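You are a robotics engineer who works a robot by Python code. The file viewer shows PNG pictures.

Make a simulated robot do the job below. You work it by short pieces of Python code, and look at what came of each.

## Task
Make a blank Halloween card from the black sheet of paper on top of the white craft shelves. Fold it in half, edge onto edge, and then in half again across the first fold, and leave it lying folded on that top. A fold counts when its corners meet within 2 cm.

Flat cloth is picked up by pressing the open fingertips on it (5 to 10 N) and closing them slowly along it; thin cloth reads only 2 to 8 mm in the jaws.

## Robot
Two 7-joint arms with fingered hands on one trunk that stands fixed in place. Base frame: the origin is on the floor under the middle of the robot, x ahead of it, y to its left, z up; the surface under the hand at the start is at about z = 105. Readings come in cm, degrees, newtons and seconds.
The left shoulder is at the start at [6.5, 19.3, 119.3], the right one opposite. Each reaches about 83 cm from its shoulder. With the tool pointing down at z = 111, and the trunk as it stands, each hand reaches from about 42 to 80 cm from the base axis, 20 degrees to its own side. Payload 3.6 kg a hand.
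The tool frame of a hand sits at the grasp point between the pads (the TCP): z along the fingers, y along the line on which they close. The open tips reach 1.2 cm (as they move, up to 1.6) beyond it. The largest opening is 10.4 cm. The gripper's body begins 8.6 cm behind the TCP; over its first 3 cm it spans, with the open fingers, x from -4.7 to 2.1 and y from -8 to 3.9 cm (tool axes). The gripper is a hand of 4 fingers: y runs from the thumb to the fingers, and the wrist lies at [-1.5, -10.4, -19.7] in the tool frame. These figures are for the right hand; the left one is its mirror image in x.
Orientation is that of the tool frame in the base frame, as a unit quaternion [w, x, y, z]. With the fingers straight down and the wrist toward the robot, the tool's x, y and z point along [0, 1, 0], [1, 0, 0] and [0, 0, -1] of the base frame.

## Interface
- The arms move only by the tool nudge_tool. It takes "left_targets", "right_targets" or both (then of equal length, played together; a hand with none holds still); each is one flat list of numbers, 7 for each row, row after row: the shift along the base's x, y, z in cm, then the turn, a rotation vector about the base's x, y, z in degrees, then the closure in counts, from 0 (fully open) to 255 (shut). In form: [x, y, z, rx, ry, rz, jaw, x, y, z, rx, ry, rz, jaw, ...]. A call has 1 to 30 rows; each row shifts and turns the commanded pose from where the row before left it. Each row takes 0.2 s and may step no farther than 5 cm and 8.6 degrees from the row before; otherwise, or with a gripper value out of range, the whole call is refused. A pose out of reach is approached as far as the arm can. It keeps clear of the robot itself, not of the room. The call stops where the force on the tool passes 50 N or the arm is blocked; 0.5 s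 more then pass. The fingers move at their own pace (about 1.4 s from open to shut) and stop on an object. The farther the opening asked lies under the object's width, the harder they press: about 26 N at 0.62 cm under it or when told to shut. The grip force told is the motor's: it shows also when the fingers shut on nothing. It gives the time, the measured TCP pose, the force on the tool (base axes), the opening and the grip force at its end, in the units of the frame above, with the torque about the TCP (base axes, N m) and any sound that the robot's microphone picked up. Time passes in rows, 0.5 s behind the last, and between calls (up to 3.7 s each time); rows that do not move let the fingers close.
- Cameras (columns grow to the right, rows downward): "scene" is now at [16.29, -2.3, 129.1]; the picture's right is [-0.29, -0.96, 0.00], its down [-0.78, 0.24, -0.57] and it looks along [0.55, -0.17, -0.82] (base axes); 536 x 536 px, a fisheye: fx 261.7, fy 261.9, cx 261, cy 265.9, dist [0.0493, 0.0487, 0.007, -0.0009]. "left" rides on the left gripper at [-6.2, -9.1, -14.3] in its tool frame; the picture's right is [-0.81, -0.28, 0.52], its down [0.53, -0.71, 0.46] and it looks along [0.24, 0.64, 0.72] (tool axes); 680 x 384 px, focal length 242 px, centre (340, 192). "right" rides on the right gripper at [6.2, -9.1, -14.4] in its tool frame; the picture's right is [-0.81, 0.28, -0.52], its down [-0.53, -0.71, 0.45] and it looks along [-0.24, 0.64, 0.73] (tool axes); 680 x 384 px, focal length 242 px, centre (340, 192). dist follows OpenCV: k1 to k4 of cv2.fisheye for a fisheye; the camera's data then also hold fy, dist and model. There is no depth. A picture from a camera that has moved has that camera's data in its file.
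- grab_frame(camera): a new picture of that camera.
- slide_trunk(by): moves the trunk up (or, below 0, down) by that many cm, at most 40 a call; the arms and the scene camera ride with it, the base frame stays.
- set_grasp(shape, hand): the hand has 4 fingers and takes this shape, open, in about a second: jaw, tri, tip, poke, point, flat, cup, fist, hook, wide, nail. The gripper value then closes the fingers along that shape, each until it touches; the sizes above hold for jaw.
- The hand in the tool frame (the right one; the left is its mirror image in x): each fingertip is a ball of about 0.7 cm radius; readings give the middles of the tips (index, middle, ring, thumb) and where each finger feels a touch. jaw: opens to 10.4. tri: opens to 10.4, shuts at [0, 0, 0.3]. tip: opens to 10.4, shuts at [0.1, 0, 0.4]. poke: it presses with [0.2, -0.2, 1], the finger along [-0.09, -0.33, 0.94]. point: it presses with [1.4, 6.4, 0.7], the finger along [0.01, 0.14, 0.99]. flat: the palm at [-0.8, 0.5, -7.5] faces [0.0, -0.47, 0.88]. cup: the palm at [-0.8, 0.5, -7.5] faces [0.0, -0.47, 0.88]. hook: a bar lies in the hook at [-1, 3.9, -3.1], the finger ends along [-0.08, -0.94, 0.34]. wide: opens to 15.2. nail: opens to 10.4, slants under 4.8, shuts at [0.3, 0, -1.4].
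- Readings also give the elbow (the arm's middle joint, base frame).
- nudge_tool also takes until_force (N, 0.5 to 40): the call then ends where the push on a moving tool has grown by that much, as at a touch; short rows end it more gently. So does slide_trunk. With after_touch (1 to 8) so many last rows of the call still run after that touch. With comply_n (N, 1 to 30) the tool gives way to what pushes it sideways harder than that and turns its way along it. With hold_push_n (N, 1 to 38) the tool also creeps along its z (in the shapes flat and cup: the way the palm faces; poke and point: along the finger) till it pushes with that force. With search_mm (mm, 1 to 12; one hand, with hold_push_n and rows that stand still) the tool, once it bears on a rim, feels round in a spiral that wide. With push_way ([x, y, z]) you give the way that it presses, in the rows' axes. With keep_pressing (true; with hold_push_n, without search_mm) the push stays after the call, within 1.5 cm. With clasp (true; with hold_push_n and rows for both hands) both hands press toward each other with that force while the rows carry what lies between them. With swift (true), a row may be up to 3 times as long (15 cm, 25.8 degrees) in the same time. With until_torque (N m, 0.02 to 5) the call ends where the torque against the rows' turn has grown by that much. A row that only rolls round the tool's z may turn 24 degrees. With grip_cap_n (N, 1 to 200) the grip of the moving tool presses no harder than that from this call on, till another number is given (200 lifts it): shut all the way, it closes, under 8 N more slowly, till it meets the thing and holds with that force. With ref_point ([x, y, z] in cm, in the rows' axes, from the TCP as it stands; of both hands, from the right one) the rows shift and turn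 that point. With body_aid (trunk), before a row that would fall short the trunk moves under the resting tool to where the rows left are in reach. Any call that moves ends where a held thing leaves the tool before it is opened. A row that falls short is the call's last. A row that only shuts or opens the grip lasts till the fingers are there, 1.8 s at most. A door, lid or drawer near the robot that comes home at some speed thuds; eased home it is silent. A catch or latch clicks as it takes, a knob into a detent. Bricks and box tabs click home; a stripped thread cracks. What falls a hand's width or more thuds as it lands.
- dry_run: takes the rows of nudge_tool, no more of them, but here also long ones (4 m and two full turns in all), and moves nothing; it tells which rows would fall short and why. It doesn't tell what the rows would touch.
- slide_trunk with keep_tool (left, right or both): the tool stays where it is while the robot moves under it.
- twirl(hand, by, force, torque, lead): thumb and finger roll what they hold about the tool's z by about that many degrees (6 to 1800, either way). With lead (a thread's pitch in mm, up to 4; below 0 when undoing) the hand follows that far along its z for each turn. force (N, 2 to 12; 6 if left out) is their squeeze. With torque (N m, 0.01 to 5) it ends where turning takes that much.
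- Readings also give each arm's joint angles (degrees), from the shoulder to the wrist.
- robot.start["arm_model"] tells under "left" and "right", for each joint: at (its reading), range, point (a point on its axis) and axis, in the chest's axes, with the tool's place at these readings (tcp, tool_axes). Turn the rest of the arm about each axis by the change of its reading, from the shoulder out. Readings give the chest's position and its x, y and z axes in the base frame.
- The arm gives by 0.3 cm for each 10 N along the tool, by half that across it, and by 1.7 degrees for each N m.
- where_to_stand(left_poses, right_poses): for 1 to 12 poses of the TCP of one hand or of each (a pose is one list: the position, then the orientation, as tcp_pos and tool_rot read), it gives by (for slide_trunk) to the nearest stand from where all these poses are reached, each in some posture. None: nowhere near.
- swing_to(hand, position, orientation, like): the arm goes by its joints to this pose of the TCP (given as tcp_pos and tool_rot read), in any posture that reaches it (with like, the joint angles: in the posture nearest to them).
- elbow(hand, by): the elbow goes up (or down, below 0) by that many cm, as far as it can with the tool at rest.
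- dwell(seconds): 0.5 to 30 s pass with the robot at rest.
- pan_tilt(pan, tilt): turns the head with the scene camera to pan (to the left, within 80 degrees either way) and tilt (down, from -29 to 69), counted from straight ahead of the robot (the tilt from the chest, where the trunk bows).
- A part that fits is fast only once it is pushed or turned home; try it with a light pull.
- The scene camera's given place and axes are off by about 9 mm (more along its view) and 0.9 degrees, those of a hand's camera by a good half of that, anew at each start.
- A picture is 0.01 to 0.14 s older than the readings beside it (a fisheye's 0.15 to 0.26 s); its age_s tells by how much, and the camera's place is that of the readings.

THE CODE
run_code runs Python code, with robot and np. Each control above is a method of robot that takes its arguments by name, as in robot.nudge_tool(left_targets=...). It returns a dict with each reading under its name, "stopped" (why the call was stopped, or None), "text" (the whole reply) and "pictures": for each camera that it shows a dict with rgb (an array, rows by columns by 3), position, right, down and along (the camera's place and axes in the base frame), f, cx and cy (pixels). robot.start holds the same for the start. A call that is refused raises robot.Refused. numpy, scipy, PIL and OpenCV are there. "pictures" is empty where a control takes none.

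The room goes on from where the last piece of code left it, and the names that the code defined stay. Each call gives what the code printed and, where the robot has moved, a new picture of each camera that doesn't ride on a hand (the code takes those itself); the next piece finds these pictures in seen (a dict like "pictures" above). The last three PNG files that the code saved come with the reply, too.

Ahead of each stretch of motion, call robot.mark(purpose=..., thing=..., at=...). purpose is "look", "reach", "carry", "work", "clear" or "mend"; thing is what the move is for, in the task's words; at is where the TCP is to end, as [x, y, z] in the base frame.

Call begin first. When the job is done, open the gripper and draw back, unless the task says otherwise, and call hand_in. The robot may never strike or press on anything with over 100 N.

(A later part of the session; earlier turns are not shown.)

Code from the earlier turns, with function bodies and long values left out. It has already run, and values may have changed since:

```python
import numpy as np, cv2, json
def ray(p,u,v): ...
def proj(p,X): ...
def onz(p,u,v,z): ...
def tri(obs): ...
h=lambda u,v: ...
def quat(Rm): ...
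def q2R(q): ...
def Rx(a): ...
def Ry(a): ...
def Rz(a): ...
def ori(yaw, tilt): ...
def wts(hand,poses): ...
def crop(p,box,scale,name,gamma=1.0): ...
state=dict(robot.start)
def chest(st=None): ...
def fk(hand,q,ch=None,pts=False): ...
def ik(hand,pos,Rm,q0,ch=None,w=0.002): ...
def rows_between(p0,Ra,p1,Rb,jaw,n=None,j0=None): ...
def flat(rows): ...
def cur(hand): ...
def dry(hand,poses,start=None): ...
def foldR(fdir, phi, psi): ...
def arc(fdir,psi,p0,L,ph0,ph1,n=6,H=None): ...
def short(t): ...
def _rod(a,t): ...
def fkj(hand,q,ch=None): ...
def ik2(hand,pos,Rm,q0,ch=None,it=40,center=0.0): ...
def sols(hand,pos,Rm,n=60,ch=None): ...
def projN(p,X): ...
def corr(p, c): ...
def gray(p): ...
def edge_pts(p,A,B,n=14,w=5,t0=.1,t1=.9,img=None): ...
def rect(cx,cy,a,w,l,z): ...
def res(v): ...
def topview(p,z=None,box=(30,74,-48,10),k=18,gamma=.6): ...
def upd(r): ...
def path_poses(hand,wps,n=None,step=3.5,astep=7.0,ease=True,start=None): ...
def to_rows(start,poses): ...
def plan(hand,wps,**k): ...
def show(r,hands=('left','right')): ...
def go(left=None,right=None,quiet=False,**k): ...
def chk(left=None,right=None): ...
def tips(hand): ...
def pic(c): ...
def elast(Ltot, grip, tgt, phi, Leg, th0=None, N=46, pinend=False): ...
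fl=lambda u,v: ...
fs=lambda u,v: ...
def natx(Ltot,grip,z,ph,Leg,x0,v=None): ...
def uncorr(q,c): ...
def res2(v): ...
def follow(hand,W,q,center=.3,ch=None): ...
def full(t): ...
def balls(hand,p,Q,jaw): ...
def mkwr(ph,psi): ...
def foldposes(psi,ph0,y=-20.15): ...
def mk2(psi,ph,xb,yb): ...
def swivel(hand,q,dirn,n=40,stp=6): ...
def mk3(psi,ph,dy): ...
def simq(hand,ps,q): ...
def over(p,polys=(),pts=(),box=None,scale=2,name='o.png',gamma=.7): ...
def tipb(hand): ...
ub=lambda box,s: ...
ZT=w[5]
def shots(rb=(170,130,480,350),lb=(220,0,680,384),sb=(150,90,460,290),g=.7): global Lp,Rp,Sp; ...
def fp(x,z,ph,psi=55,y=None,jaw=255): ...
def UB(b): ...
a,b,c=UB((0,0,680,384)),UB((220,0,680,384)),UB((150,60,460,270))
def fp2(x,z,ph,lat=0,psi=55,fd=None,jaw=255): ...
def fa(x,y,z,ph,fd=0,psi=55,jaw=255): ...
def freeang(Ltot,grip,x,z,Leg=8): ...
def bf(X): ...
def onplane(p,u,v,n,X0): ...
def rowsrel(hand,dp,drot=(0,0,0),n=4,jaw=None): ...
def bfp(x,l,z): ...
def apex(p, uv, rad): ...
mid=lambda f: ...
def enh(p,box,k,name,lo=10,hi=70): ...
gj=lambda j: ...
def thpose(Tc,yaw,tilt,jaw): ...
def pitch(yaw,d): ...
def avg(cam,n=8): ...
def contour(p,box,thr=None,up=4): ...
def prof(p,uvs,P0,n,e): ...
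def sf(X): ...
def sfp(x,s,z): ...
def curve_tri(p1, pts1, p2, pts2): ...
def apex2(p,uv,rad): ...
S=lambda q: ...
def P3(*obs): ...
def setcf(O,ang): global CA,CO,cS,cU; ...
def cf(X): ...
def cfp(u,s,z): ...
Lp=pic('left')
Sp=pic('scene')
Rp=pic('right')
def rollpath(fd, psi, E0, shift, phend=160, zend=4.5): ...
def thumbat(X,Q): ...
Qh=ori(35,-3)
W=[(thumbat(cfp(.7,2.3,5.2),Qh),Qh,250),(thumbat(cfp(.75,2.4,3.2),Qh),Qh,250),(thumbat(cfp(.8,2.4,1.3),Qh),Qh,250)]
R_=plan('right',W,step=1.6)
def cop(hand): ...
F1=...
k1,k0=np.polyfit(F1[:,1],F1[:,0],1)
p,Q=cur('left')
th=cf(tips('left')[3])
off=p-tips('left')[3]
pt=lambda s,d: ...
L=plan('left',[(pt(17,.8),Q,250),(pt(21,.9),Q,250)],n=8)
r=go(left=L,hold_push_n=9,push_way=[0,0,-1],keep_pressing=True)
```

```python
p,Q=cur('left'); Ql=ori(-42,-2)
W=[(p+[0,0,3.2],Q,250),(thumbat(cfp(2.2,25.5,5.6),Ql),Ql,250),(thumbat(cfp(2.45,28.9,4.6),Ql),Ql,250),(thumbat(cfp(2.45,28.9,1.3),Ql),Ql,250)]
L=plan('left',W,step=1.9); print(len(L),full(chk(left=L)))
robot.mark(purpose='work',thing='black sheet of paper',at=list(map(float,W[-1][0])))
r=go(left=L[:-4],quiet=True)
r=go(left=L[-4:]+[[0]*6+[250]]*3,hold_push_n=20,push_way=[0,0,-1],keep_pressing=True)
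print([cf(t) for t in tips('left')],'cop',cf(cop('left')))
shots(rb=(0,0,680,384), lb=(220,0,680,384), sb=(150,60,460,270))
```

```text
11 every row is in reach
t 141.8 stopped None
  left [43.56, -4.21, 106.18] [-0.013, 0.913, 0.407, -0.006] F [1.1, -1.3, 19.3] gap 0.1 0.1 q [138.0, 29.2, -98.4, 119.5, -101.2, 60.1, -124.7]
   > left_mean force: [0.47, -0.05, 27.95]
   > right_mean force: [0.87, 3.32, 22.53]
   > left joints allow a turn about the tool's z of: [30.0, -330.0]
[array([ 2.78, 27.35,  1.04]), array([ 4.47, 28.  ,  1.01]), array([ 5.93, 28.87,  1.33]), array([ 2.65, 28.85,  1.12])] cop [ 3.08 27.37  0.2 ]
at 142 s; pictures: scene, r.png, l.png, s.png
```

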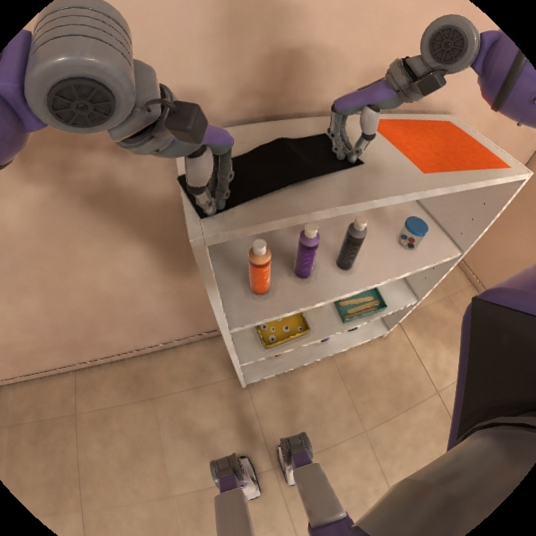

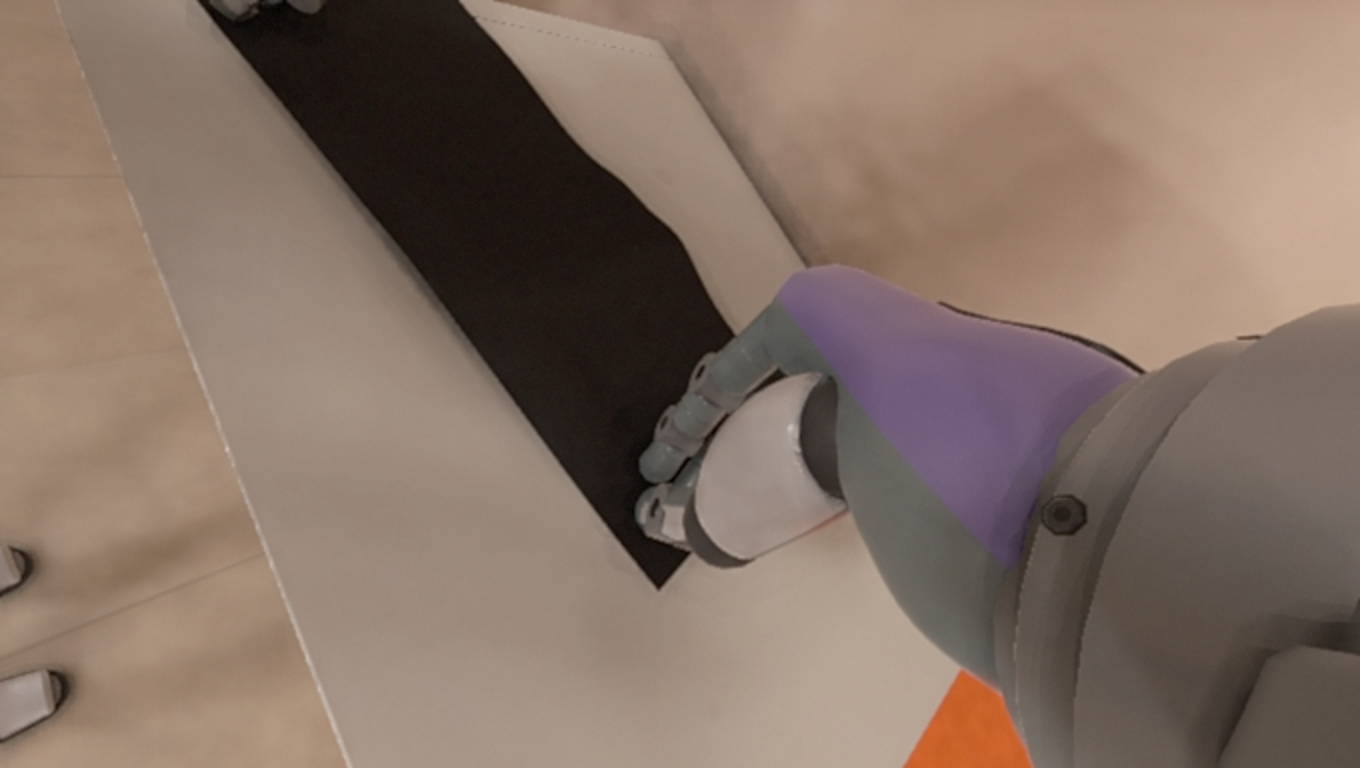

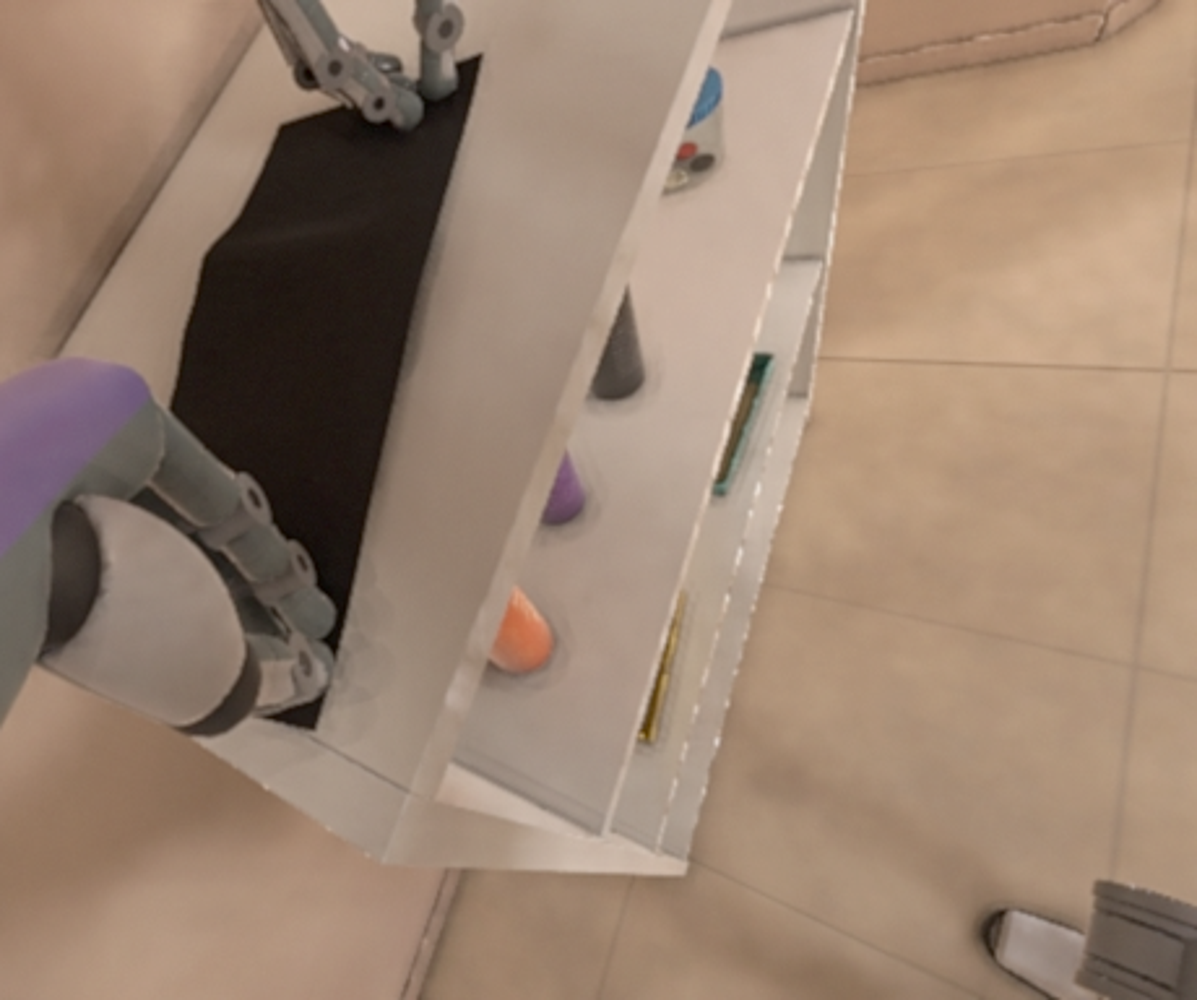

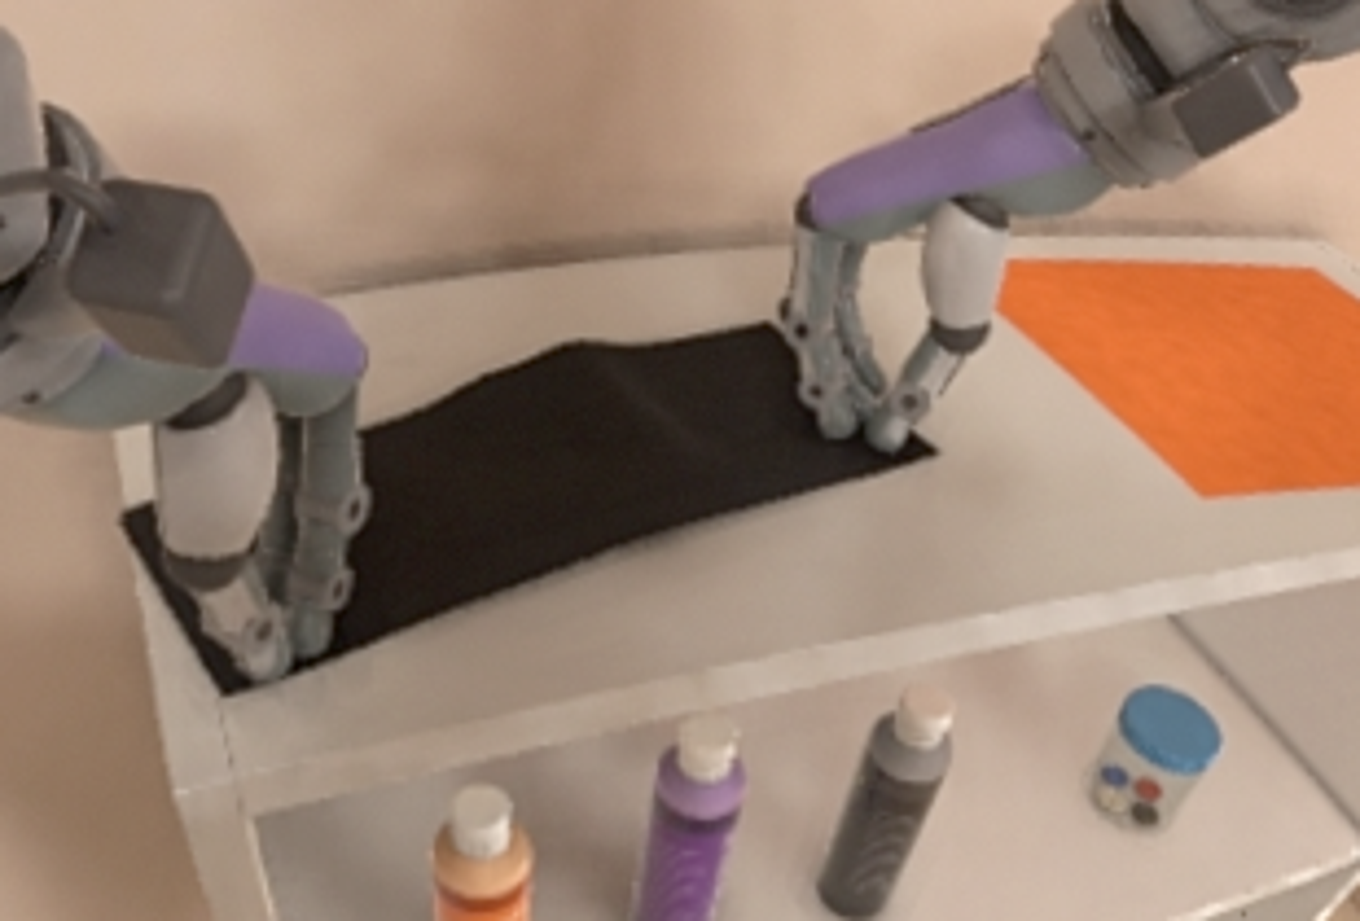

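```python
F1=np.array([cf(onz(Rp,*a(*uv),ZT+.15)) for uv in ((659,590),(560,466),(470,345),(370,213),(280,100),(200,3))]+[cf(onz(Lp,*b(*uv),ZT+.15)) for uv in ((484,53),(445,195),(400,375),(360,555),(315,730))])
print(F1); k1,k0=np.polyfit(F1[:,1],F1[:,0],1); print(k1,k0)
fo=lambda s,d,z:cfp(k1*s+k0+d,s,z)
p,Q=cur('right'); Qs=ori(45,4)
W=[(p+[0,0,4],Q,250),(thumbat(fo(8,1.2,6.8),Qs),ori(41,1),250),(thumbat(fo(16.2,.9,5.6),Qs),Qs,250)]
R_=plan('right',W,step=2.6); print(len(R_),full(chk(right=R_)))
robot.mark(purpose='work',thing='black sheet of paper',at=list(map(float,W[-1][0]-[0,0,4.4])))
r=go(right=R_)
shots(rb=(0,0,680,384), lb=(220,0,680,384), sb=(150,60,460,270))
```

```text
[[-0.54  0.54  0.15]
 [-0.03  6.2   0.15]
 [ 0.67 11.68  0.15]
 [ 1.4  17.85  0.15]
 [ 1.9  23.29  0.15]
 [ 2.25 28.01  0.15]
 [-0.44  0.52  0.15]
 [ 0.65  9.39  0.15]
 [ 1.55 18.28  0.15]
 [ 2.08 25.22  0.15]
 [ 2.69 30.61  0.15]]
0.10408448496708252 -0.5188811529587469
10 every row is in reach
t 145.1 stopped None
  right [46.49, -15.89, 109.39] [0.008, 0.381, 0.924, 0.023] F [-0.1, -0.5, -0.2] gap 0.08 0.1 q [-14.3, 119.2, 50.6, 120.2, 107.2, -44.5, 7.1]
   > right joints allow a turn about the tool's z of: [120.0, -120.0]
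at 145 s; pictures: scene, r.png, l.png, s.png
```

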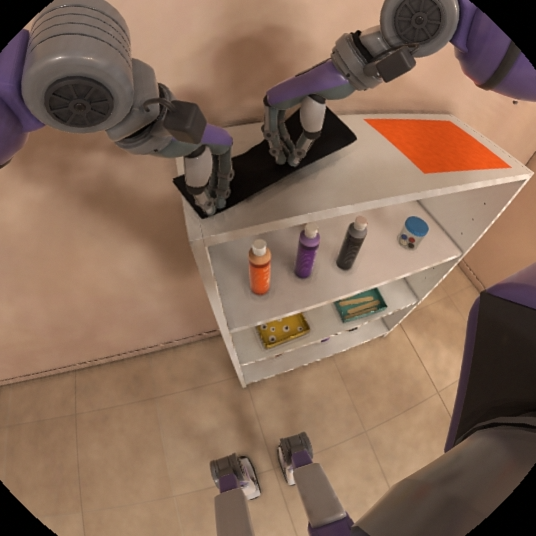

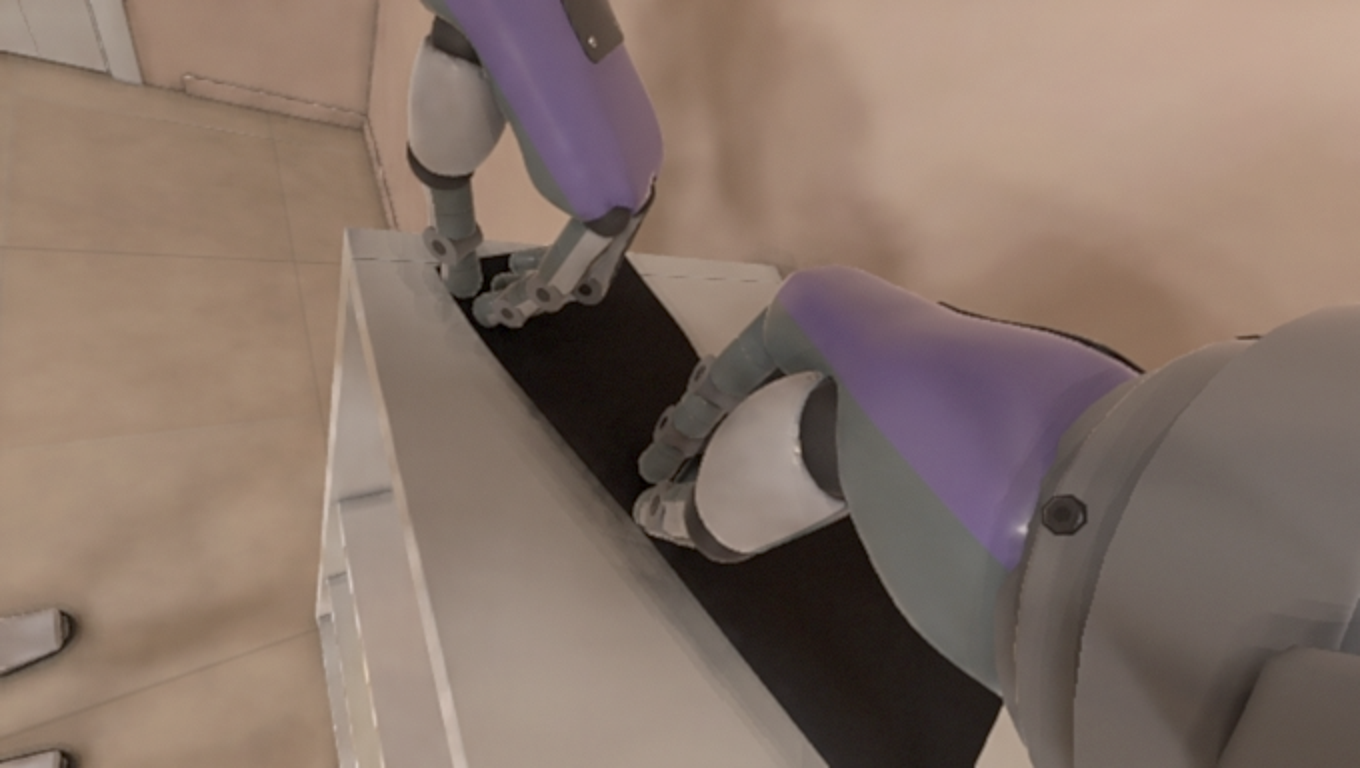

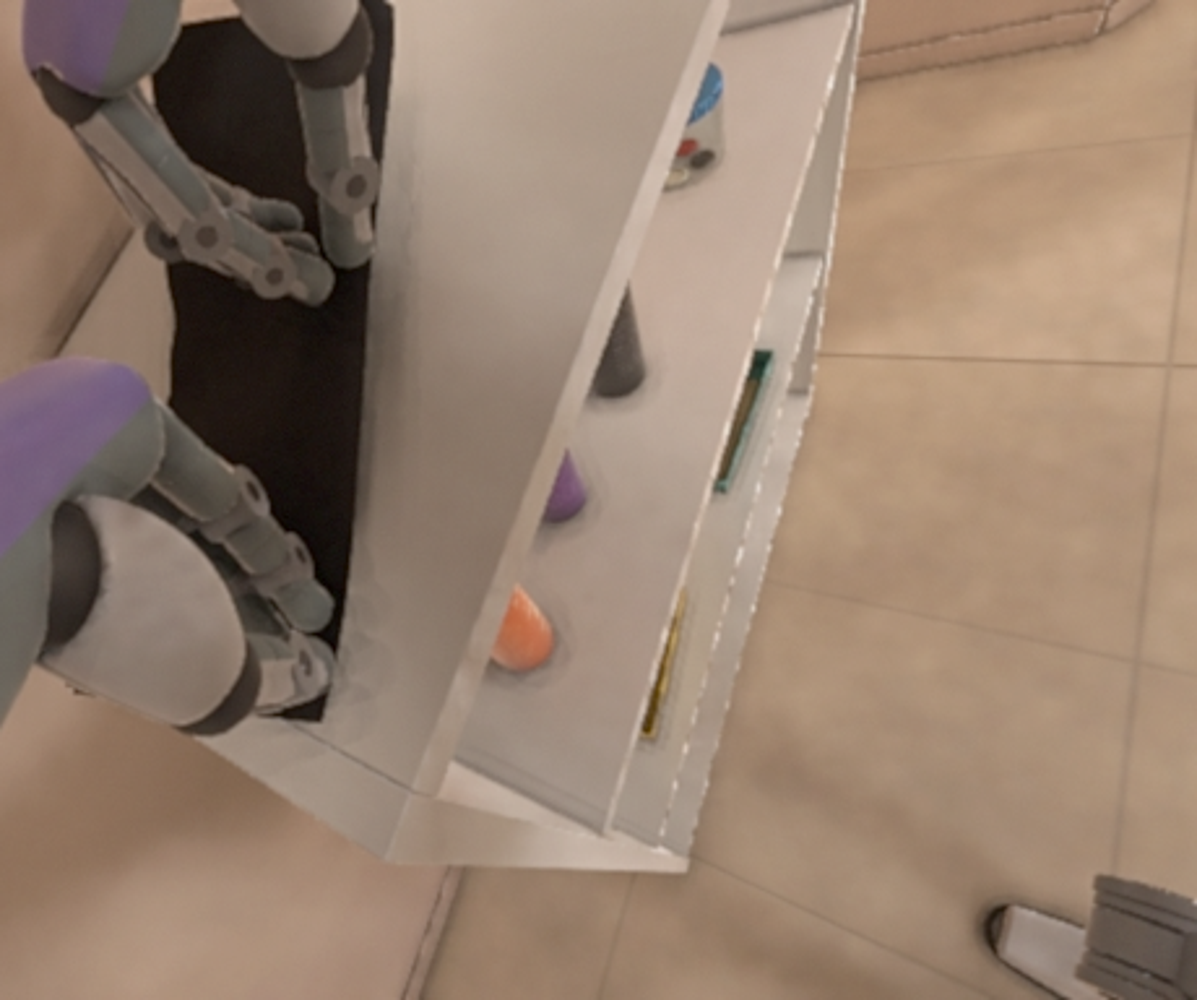

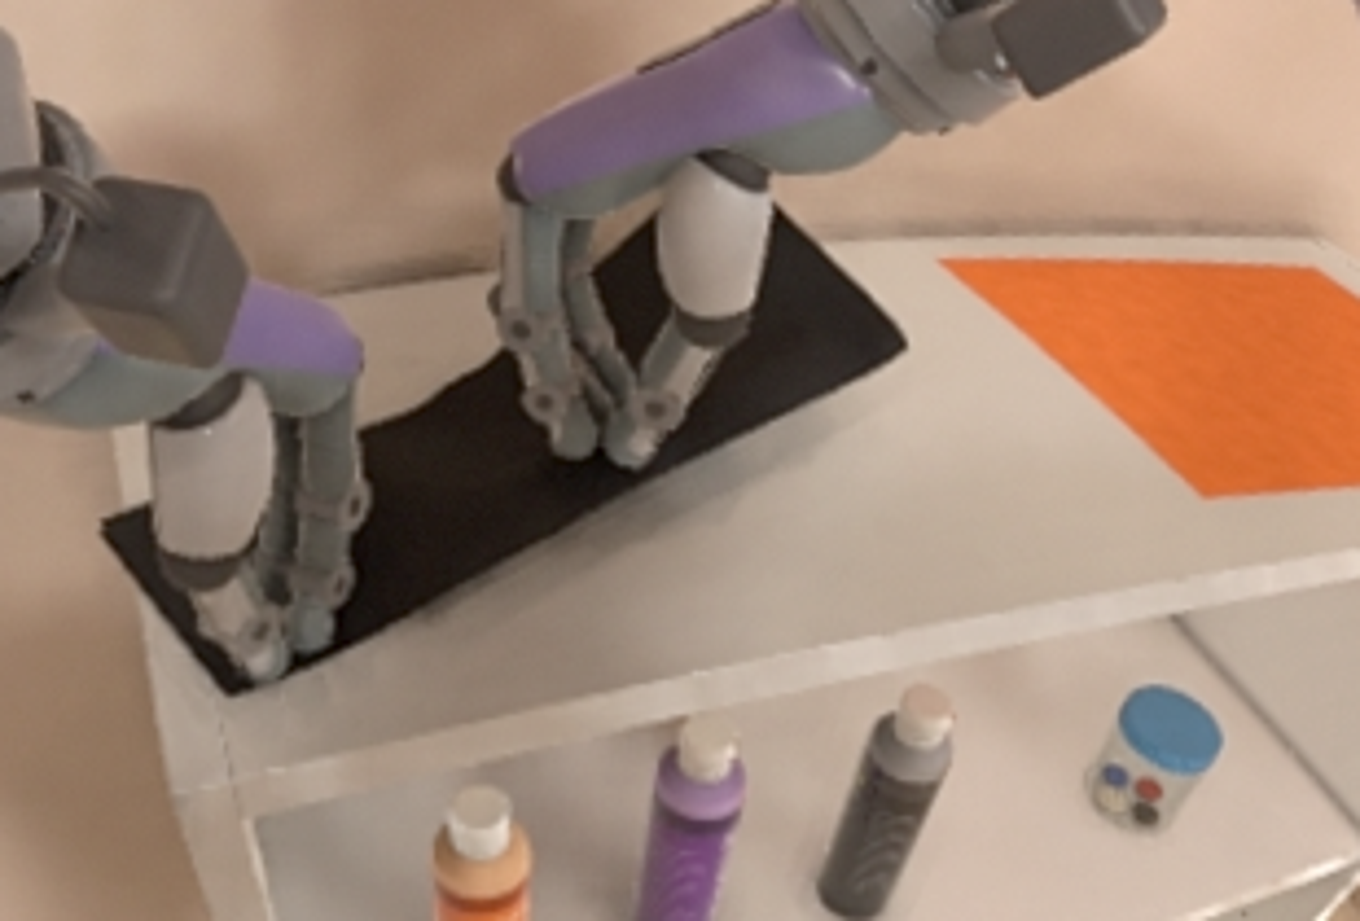

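```python
X,e=P3((Sp,*c(908,346)),(Lp,*b(395,8))); print('NR',cf(X),e); NRx=X
for X,e in curve_tri(Sp,[c(400,614),c(500,556),c(600,505),c(700,452),c(800,402)],Rp,[a(*uv) for uv in ((455,300),(530,400),(600,482),(660,553),(740,652),(830,767))]): print('fold',cf(X),e)
print([cf(t) for t in tips('right')])
for z in (6,7,8,9,10): X=onz(Sp,*c(772,201),ZT+z); print(z,cf(X),np.linalg.norm(X-NRx))
```

```text
NR [ 2.7  -0.14  3.1 ] [0.09, 0.09]
fold [ 1.99 24.46  0.79] 0.01
fold [ 1.71 20.82  1.61] 0.01
fold [ 2.12 16.4   1.62] 0.01
fold [ 2.13 11.88  2.2 ] 0.01
fold [2.08 6.89 2.8 ] 0.02
[array([ 2.88, 16.97,  4.15]), array([ 3.68, 15.45,  4.25]), array([ 4.41, 13.89,  4.49]), array([ 1.67, 15.62,  4.34])]
6 [11.75 -0.83  6.  ] 9.52573994493744
7 [9.85 1.32 7.  ] 8.280451129823199
8 [7.96 3.47 8.  ] 8.050337927913624
9 [6.07 5.63 9.  ] 8.914366551764616
10 [ 4.18  7.78 10.  ] 10.608479707773197
at 145 s; pictures: none, as the robot has not moved
```

```python
W=[(thumbat(cfp(2.5,15.9,5.5),Qs),Qs,250),(thumbat(cfp(2.95,16.0,4.4),Qs),Qs,250),(thumbat(cfp(2.95,16.0,1.35),Qs),Qs,250)]
R_=plan('right',W,n=7)
r=go(right=R_[:3],quiet=True)
r=go(right=R_[3:]+[[0]*6+[250]],hold_push_n=9,push_way=[0,0,-1],keep_pressing=True)
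print([cf(t) for t in tips('right')],'cop',cf(cop('right')))
shots(rb=(0,0,680,384), lb=(220,0,680,384), sb=(150,60,460,270))
```

```text
t 147.6 stopped None
  right [47.66, -15.05, 106.25] [0.017, 0.385, 0.922, 0.033] F [-1.7, -3.7, 16.8] gap 0.28 0.1 q [-18.3, 120.7, 48.7, 120.7, 100.6, -38.3, 11.0]
   > right joints allow a turn about the tool's z of: [110.0, -120.0]
[array([ 4.27, 17.42,  1.03]), array([ 5.05, 15.89,  1.14]), array([ 5.76, 14.33,  1.39]), array([ 3.18, 16.08,  1.1 ])] cop [ 2.9  16.41  0.2 ]
at 148 s; pictures: scene, r.png, l.png, s.png
```

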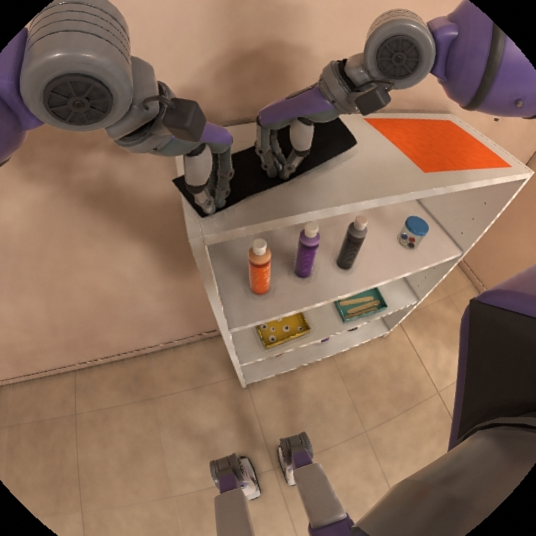

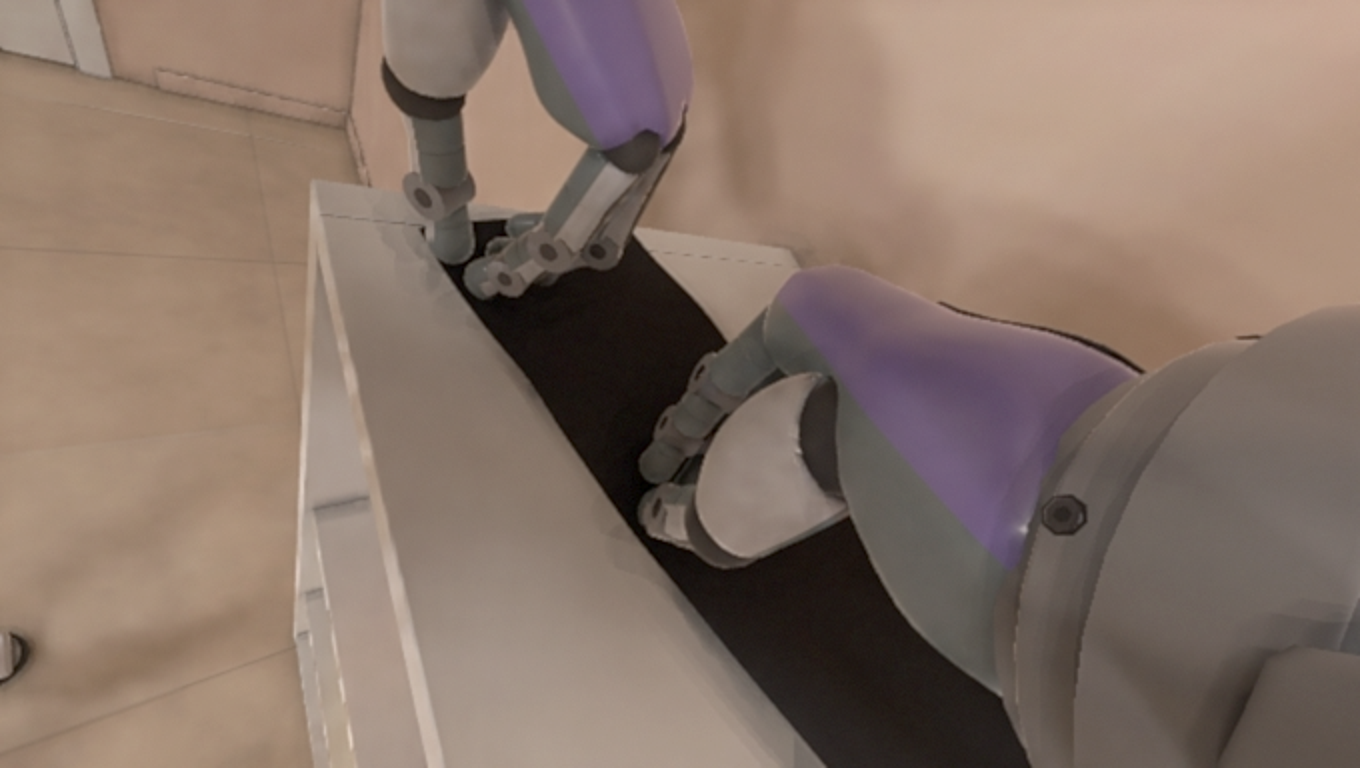

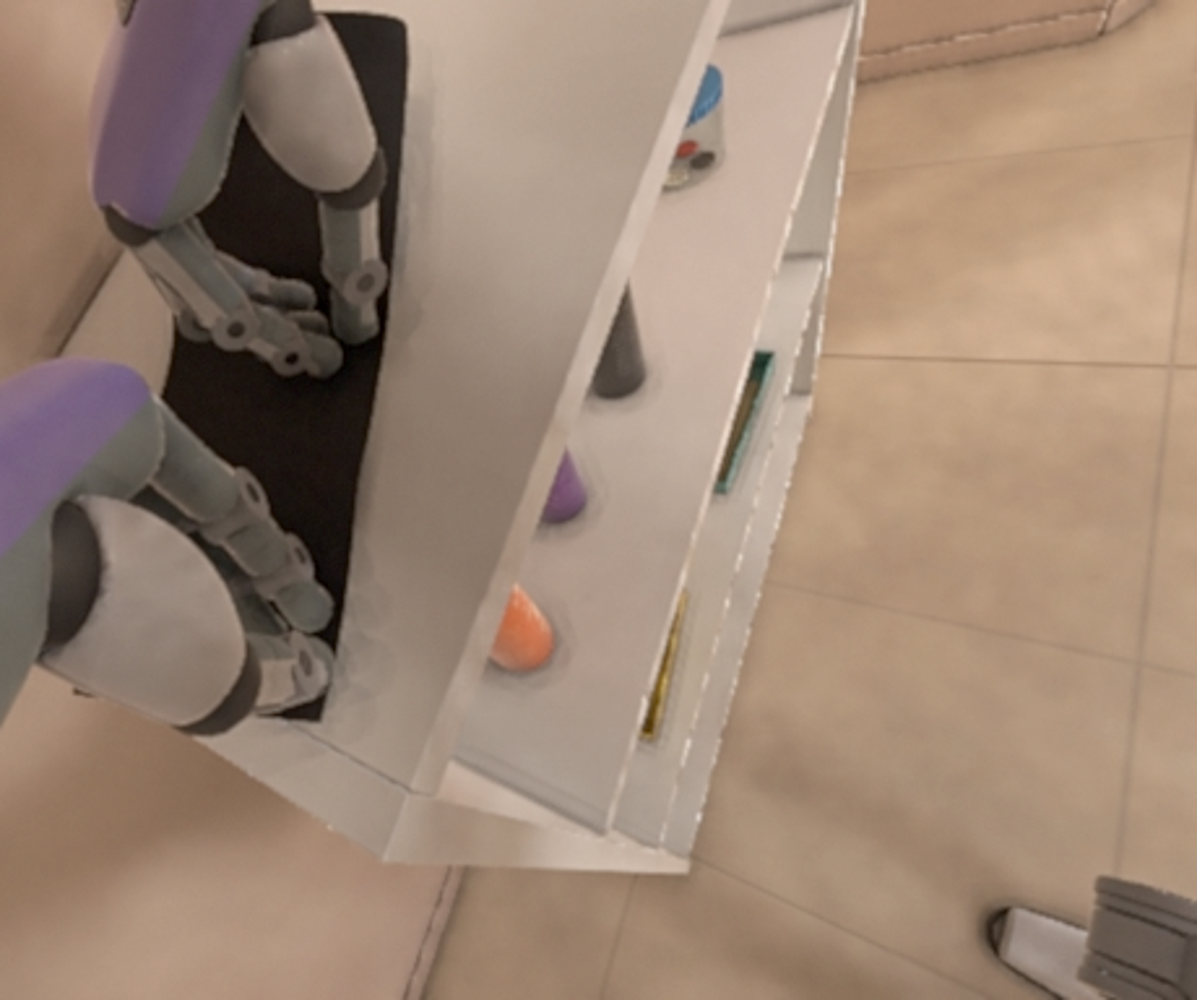

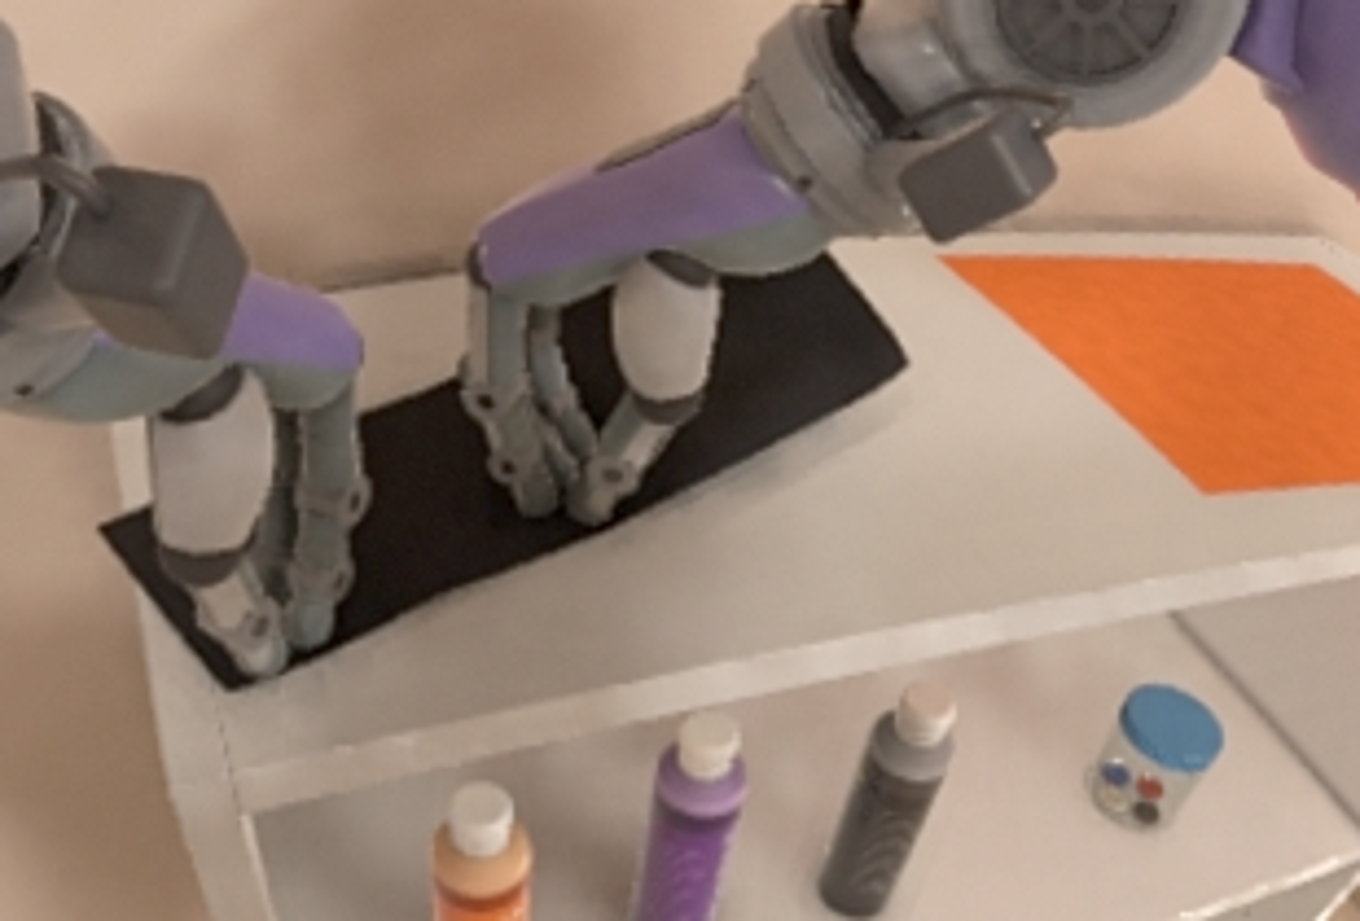

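```python
F1=np.array([cf(onz(Rp,*a(*uv),ZT+.15)) for uv in ((450,280),(530,380),(590,468),(640,541))]+[cf(onz(Lp,*b(*uv),ZT+.15)) for uv in ((322,720),(345,595),(360,470),(385,340))])
print(F1); k1,k0=np.polyfit(F1[:,1],F1[:,0],1); print(k1,k0,'left cop',cf(cop('left')))
p,Q=cur('right'); th=cf(tips('right')[3]); off=p-tips('right')[3]; d0=th[0]-(k1*th[1]+k0); print(d0)
pt=lambda s:cfp(k1*s+k0+d0,s,th[2]+.03)+off
R_=plan('right',[(pt(9),Q,250)],n=8)
robot.mark(purpose='work',thing='black sheet of paper',at=list(map(float,pt(1.2))))
r=go(right=R_,hold_push_n=9,push_way=[0,0,-1],keep_pressing=True)
print([cf(t) for t in tips('right')],'cop',cf(cop('right')),r['left_contact_force'])
shots(rb=(0,0,680,384), lb=(220,0,680,384), sb=(150,60,460,270))
```

```text
[[ 2.09 27.96  0.15]
 [ 2.35 22.91  0.15]
 [ 2.2  18.83  0.15]
 [ 2.09 15.62  0.15]
 [ 2.49 30.33  0.15]
 [ 2.37 26.55  0.15]
 [ 2.55 22.05  0.15]
 [ 2.36 16.45  0.15]]
0.010057819444081125 2.0857861538883307 left cop [ 3.08 27.16  0.2 ]
0.9371095001376544
t 149.8 stopped None
  right [49.66, -21.6, 106.18] [0.014, 0.385, 0.922, 0.035] F [-1.8, 6.7, 10.9] gap 0.4 0.0 q [-19.8, 113.2, 49.3, 112.4, 110.4, -43.3, -8.2]
   > right joints allow a turn about the tool's z of: [160.0, -130.0]
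[array([ 4.23, 10.58,  0.96]), array([5.01, 9.05, 1.06]), array([5.72, 7.48, 1.3 ]), array([3.09, 9.74, 1.15])] cop [3.28 9.62 0.2 ] [-0.2, -4.3, 18.4]
at 150 s; pictures: scene, r.png, l.png, s.png
```

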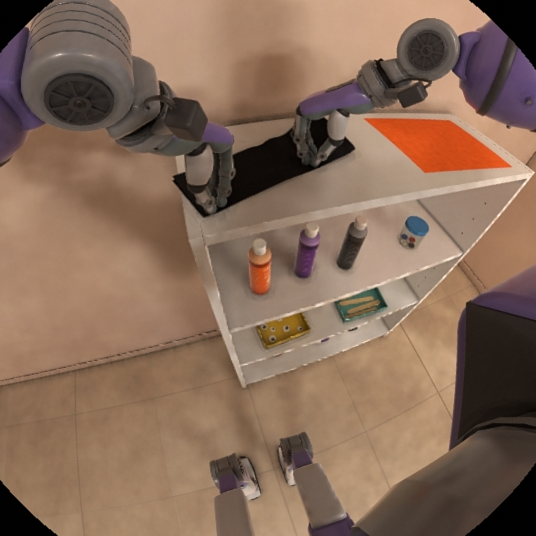

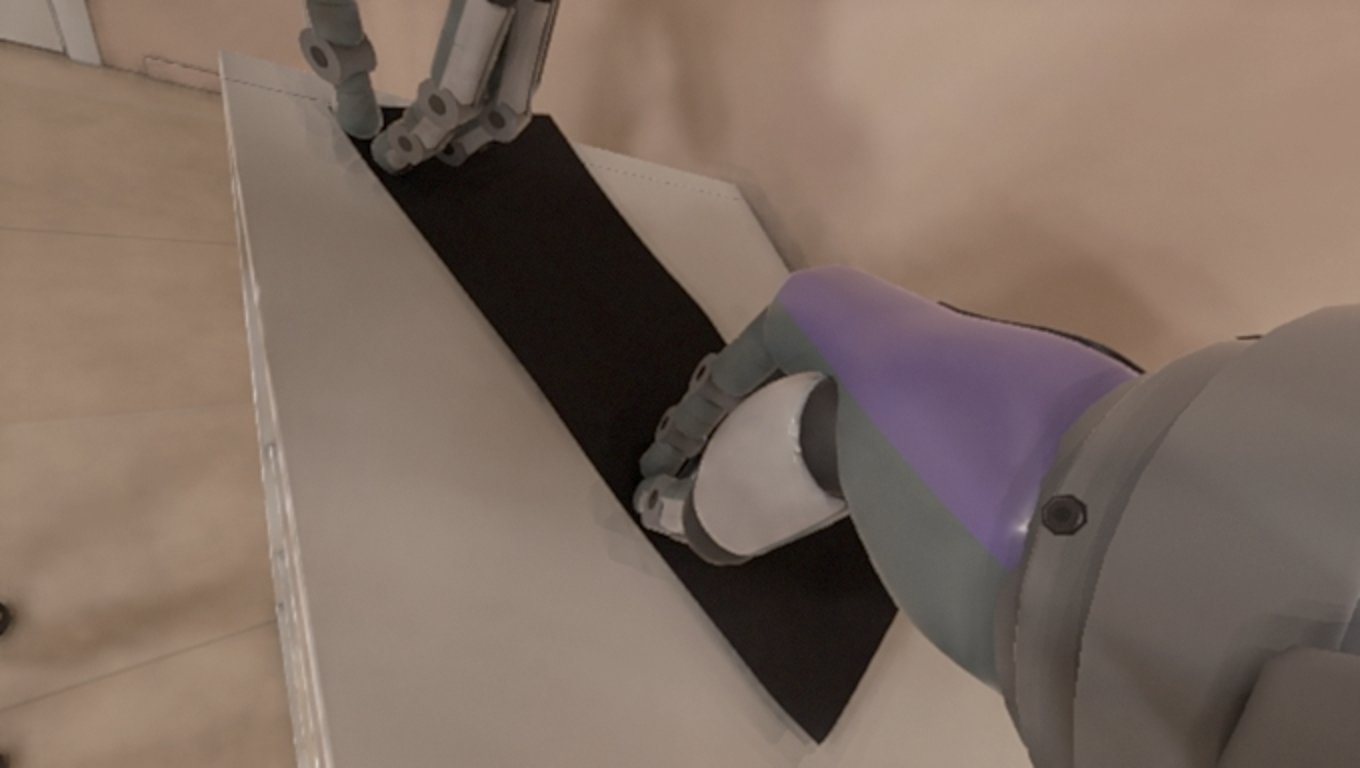

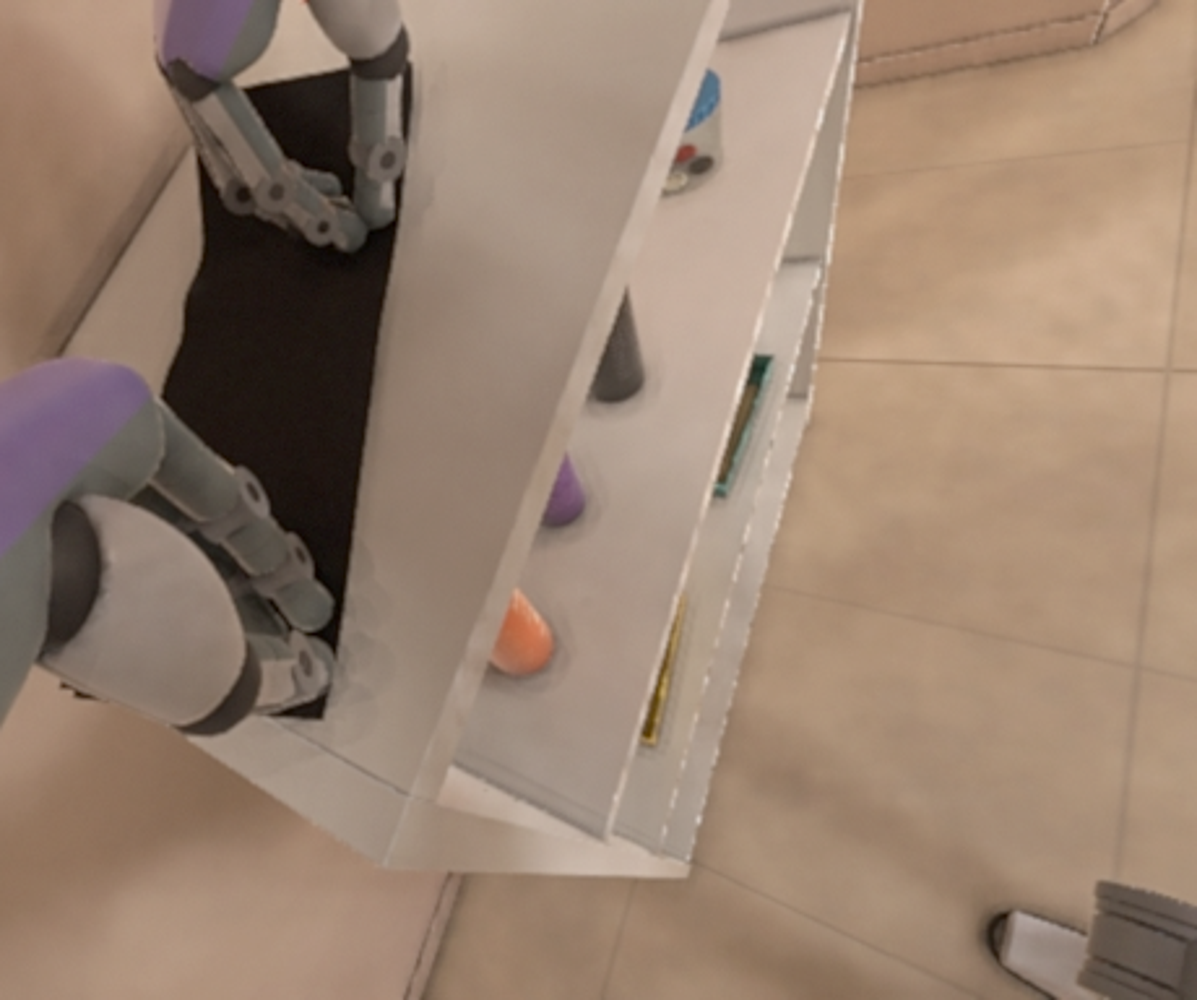

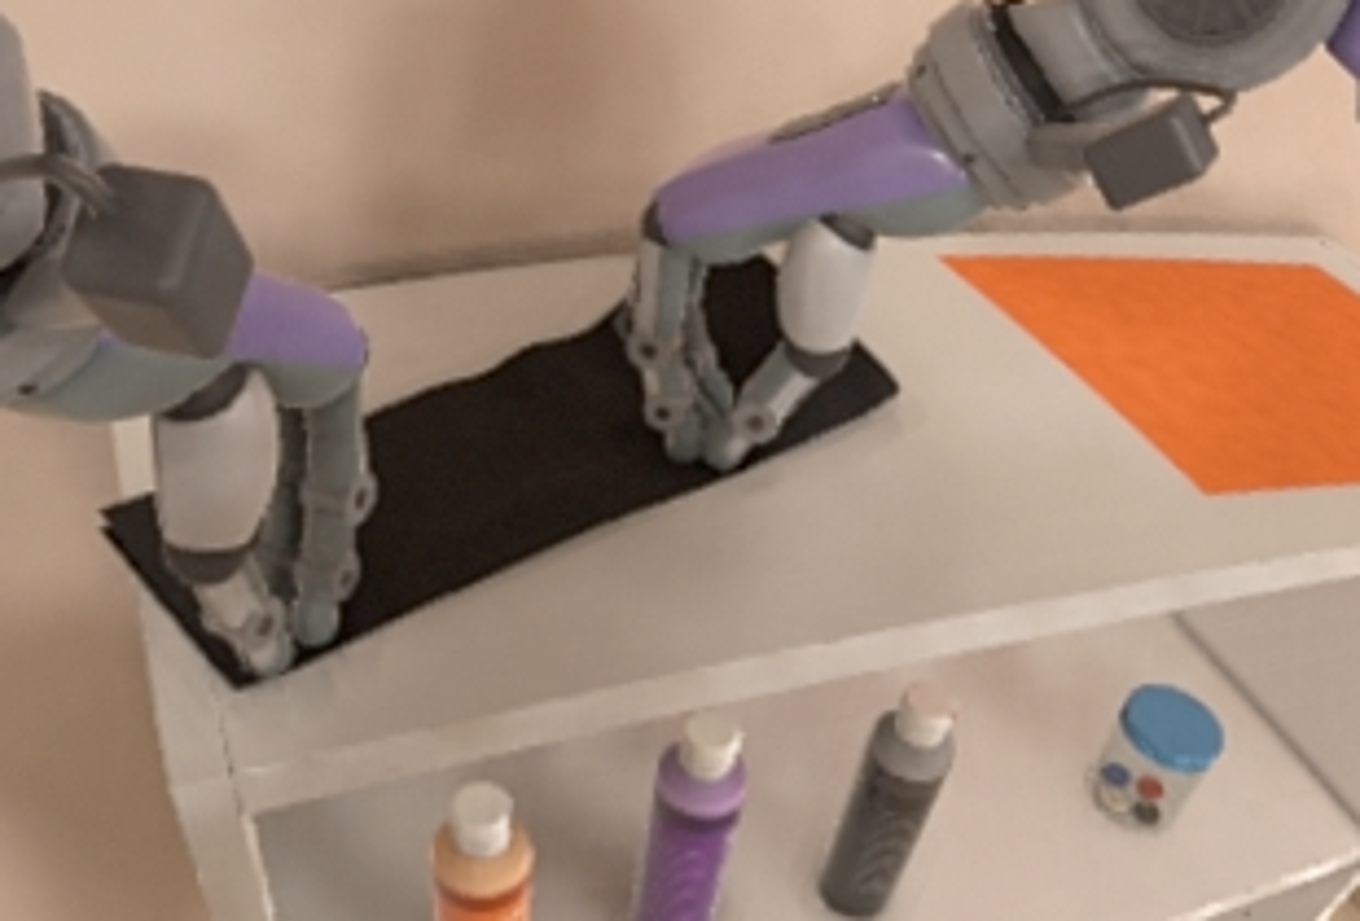

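```python
R_=plan('right',[(pt(.3),Q,250)],n=9)+[[0]*6+[250]]
r=go(right=R_,hold_push_n=9,push_way=[0,0,-1],keep_pressing=True)
print([cf(t) for t in tips('right')],'cop',cf(cop('right')),r['left_contact_force'])
Rp=pic('right'); crop(Rp,(230,150,430,330),5,'r0.png',.7)
Sp=pic('scene'); crop(Sp,(160,100,400,230),5.5,'s0.png',.7)
```

```text
t 152.8 stopped None
  right [52.34, -30.28, 106.42] [0.019, 0.382, 0.923, 0.031] F [-1.8, 4.3, 8.5] gap 0.21 0.0 q [-22.5, 109.2, 51.1, 97.8, 120.6, -51.1, -29.4]
   > right joints allow a turn about the tool's z of: [190.0, -120.0]
[array([4.02, 1.51, 1.29]), array([ 4.99, -0.03,  1.31]), array([ 5.71, -1.59,  1.57]), array([3.01, 0.24, 1.22])] cop [3.28 0.08 0.2 ] [0.3, -2.3, 21.6]
at 153 s; pictures: scene, r0.png, s0.png
```

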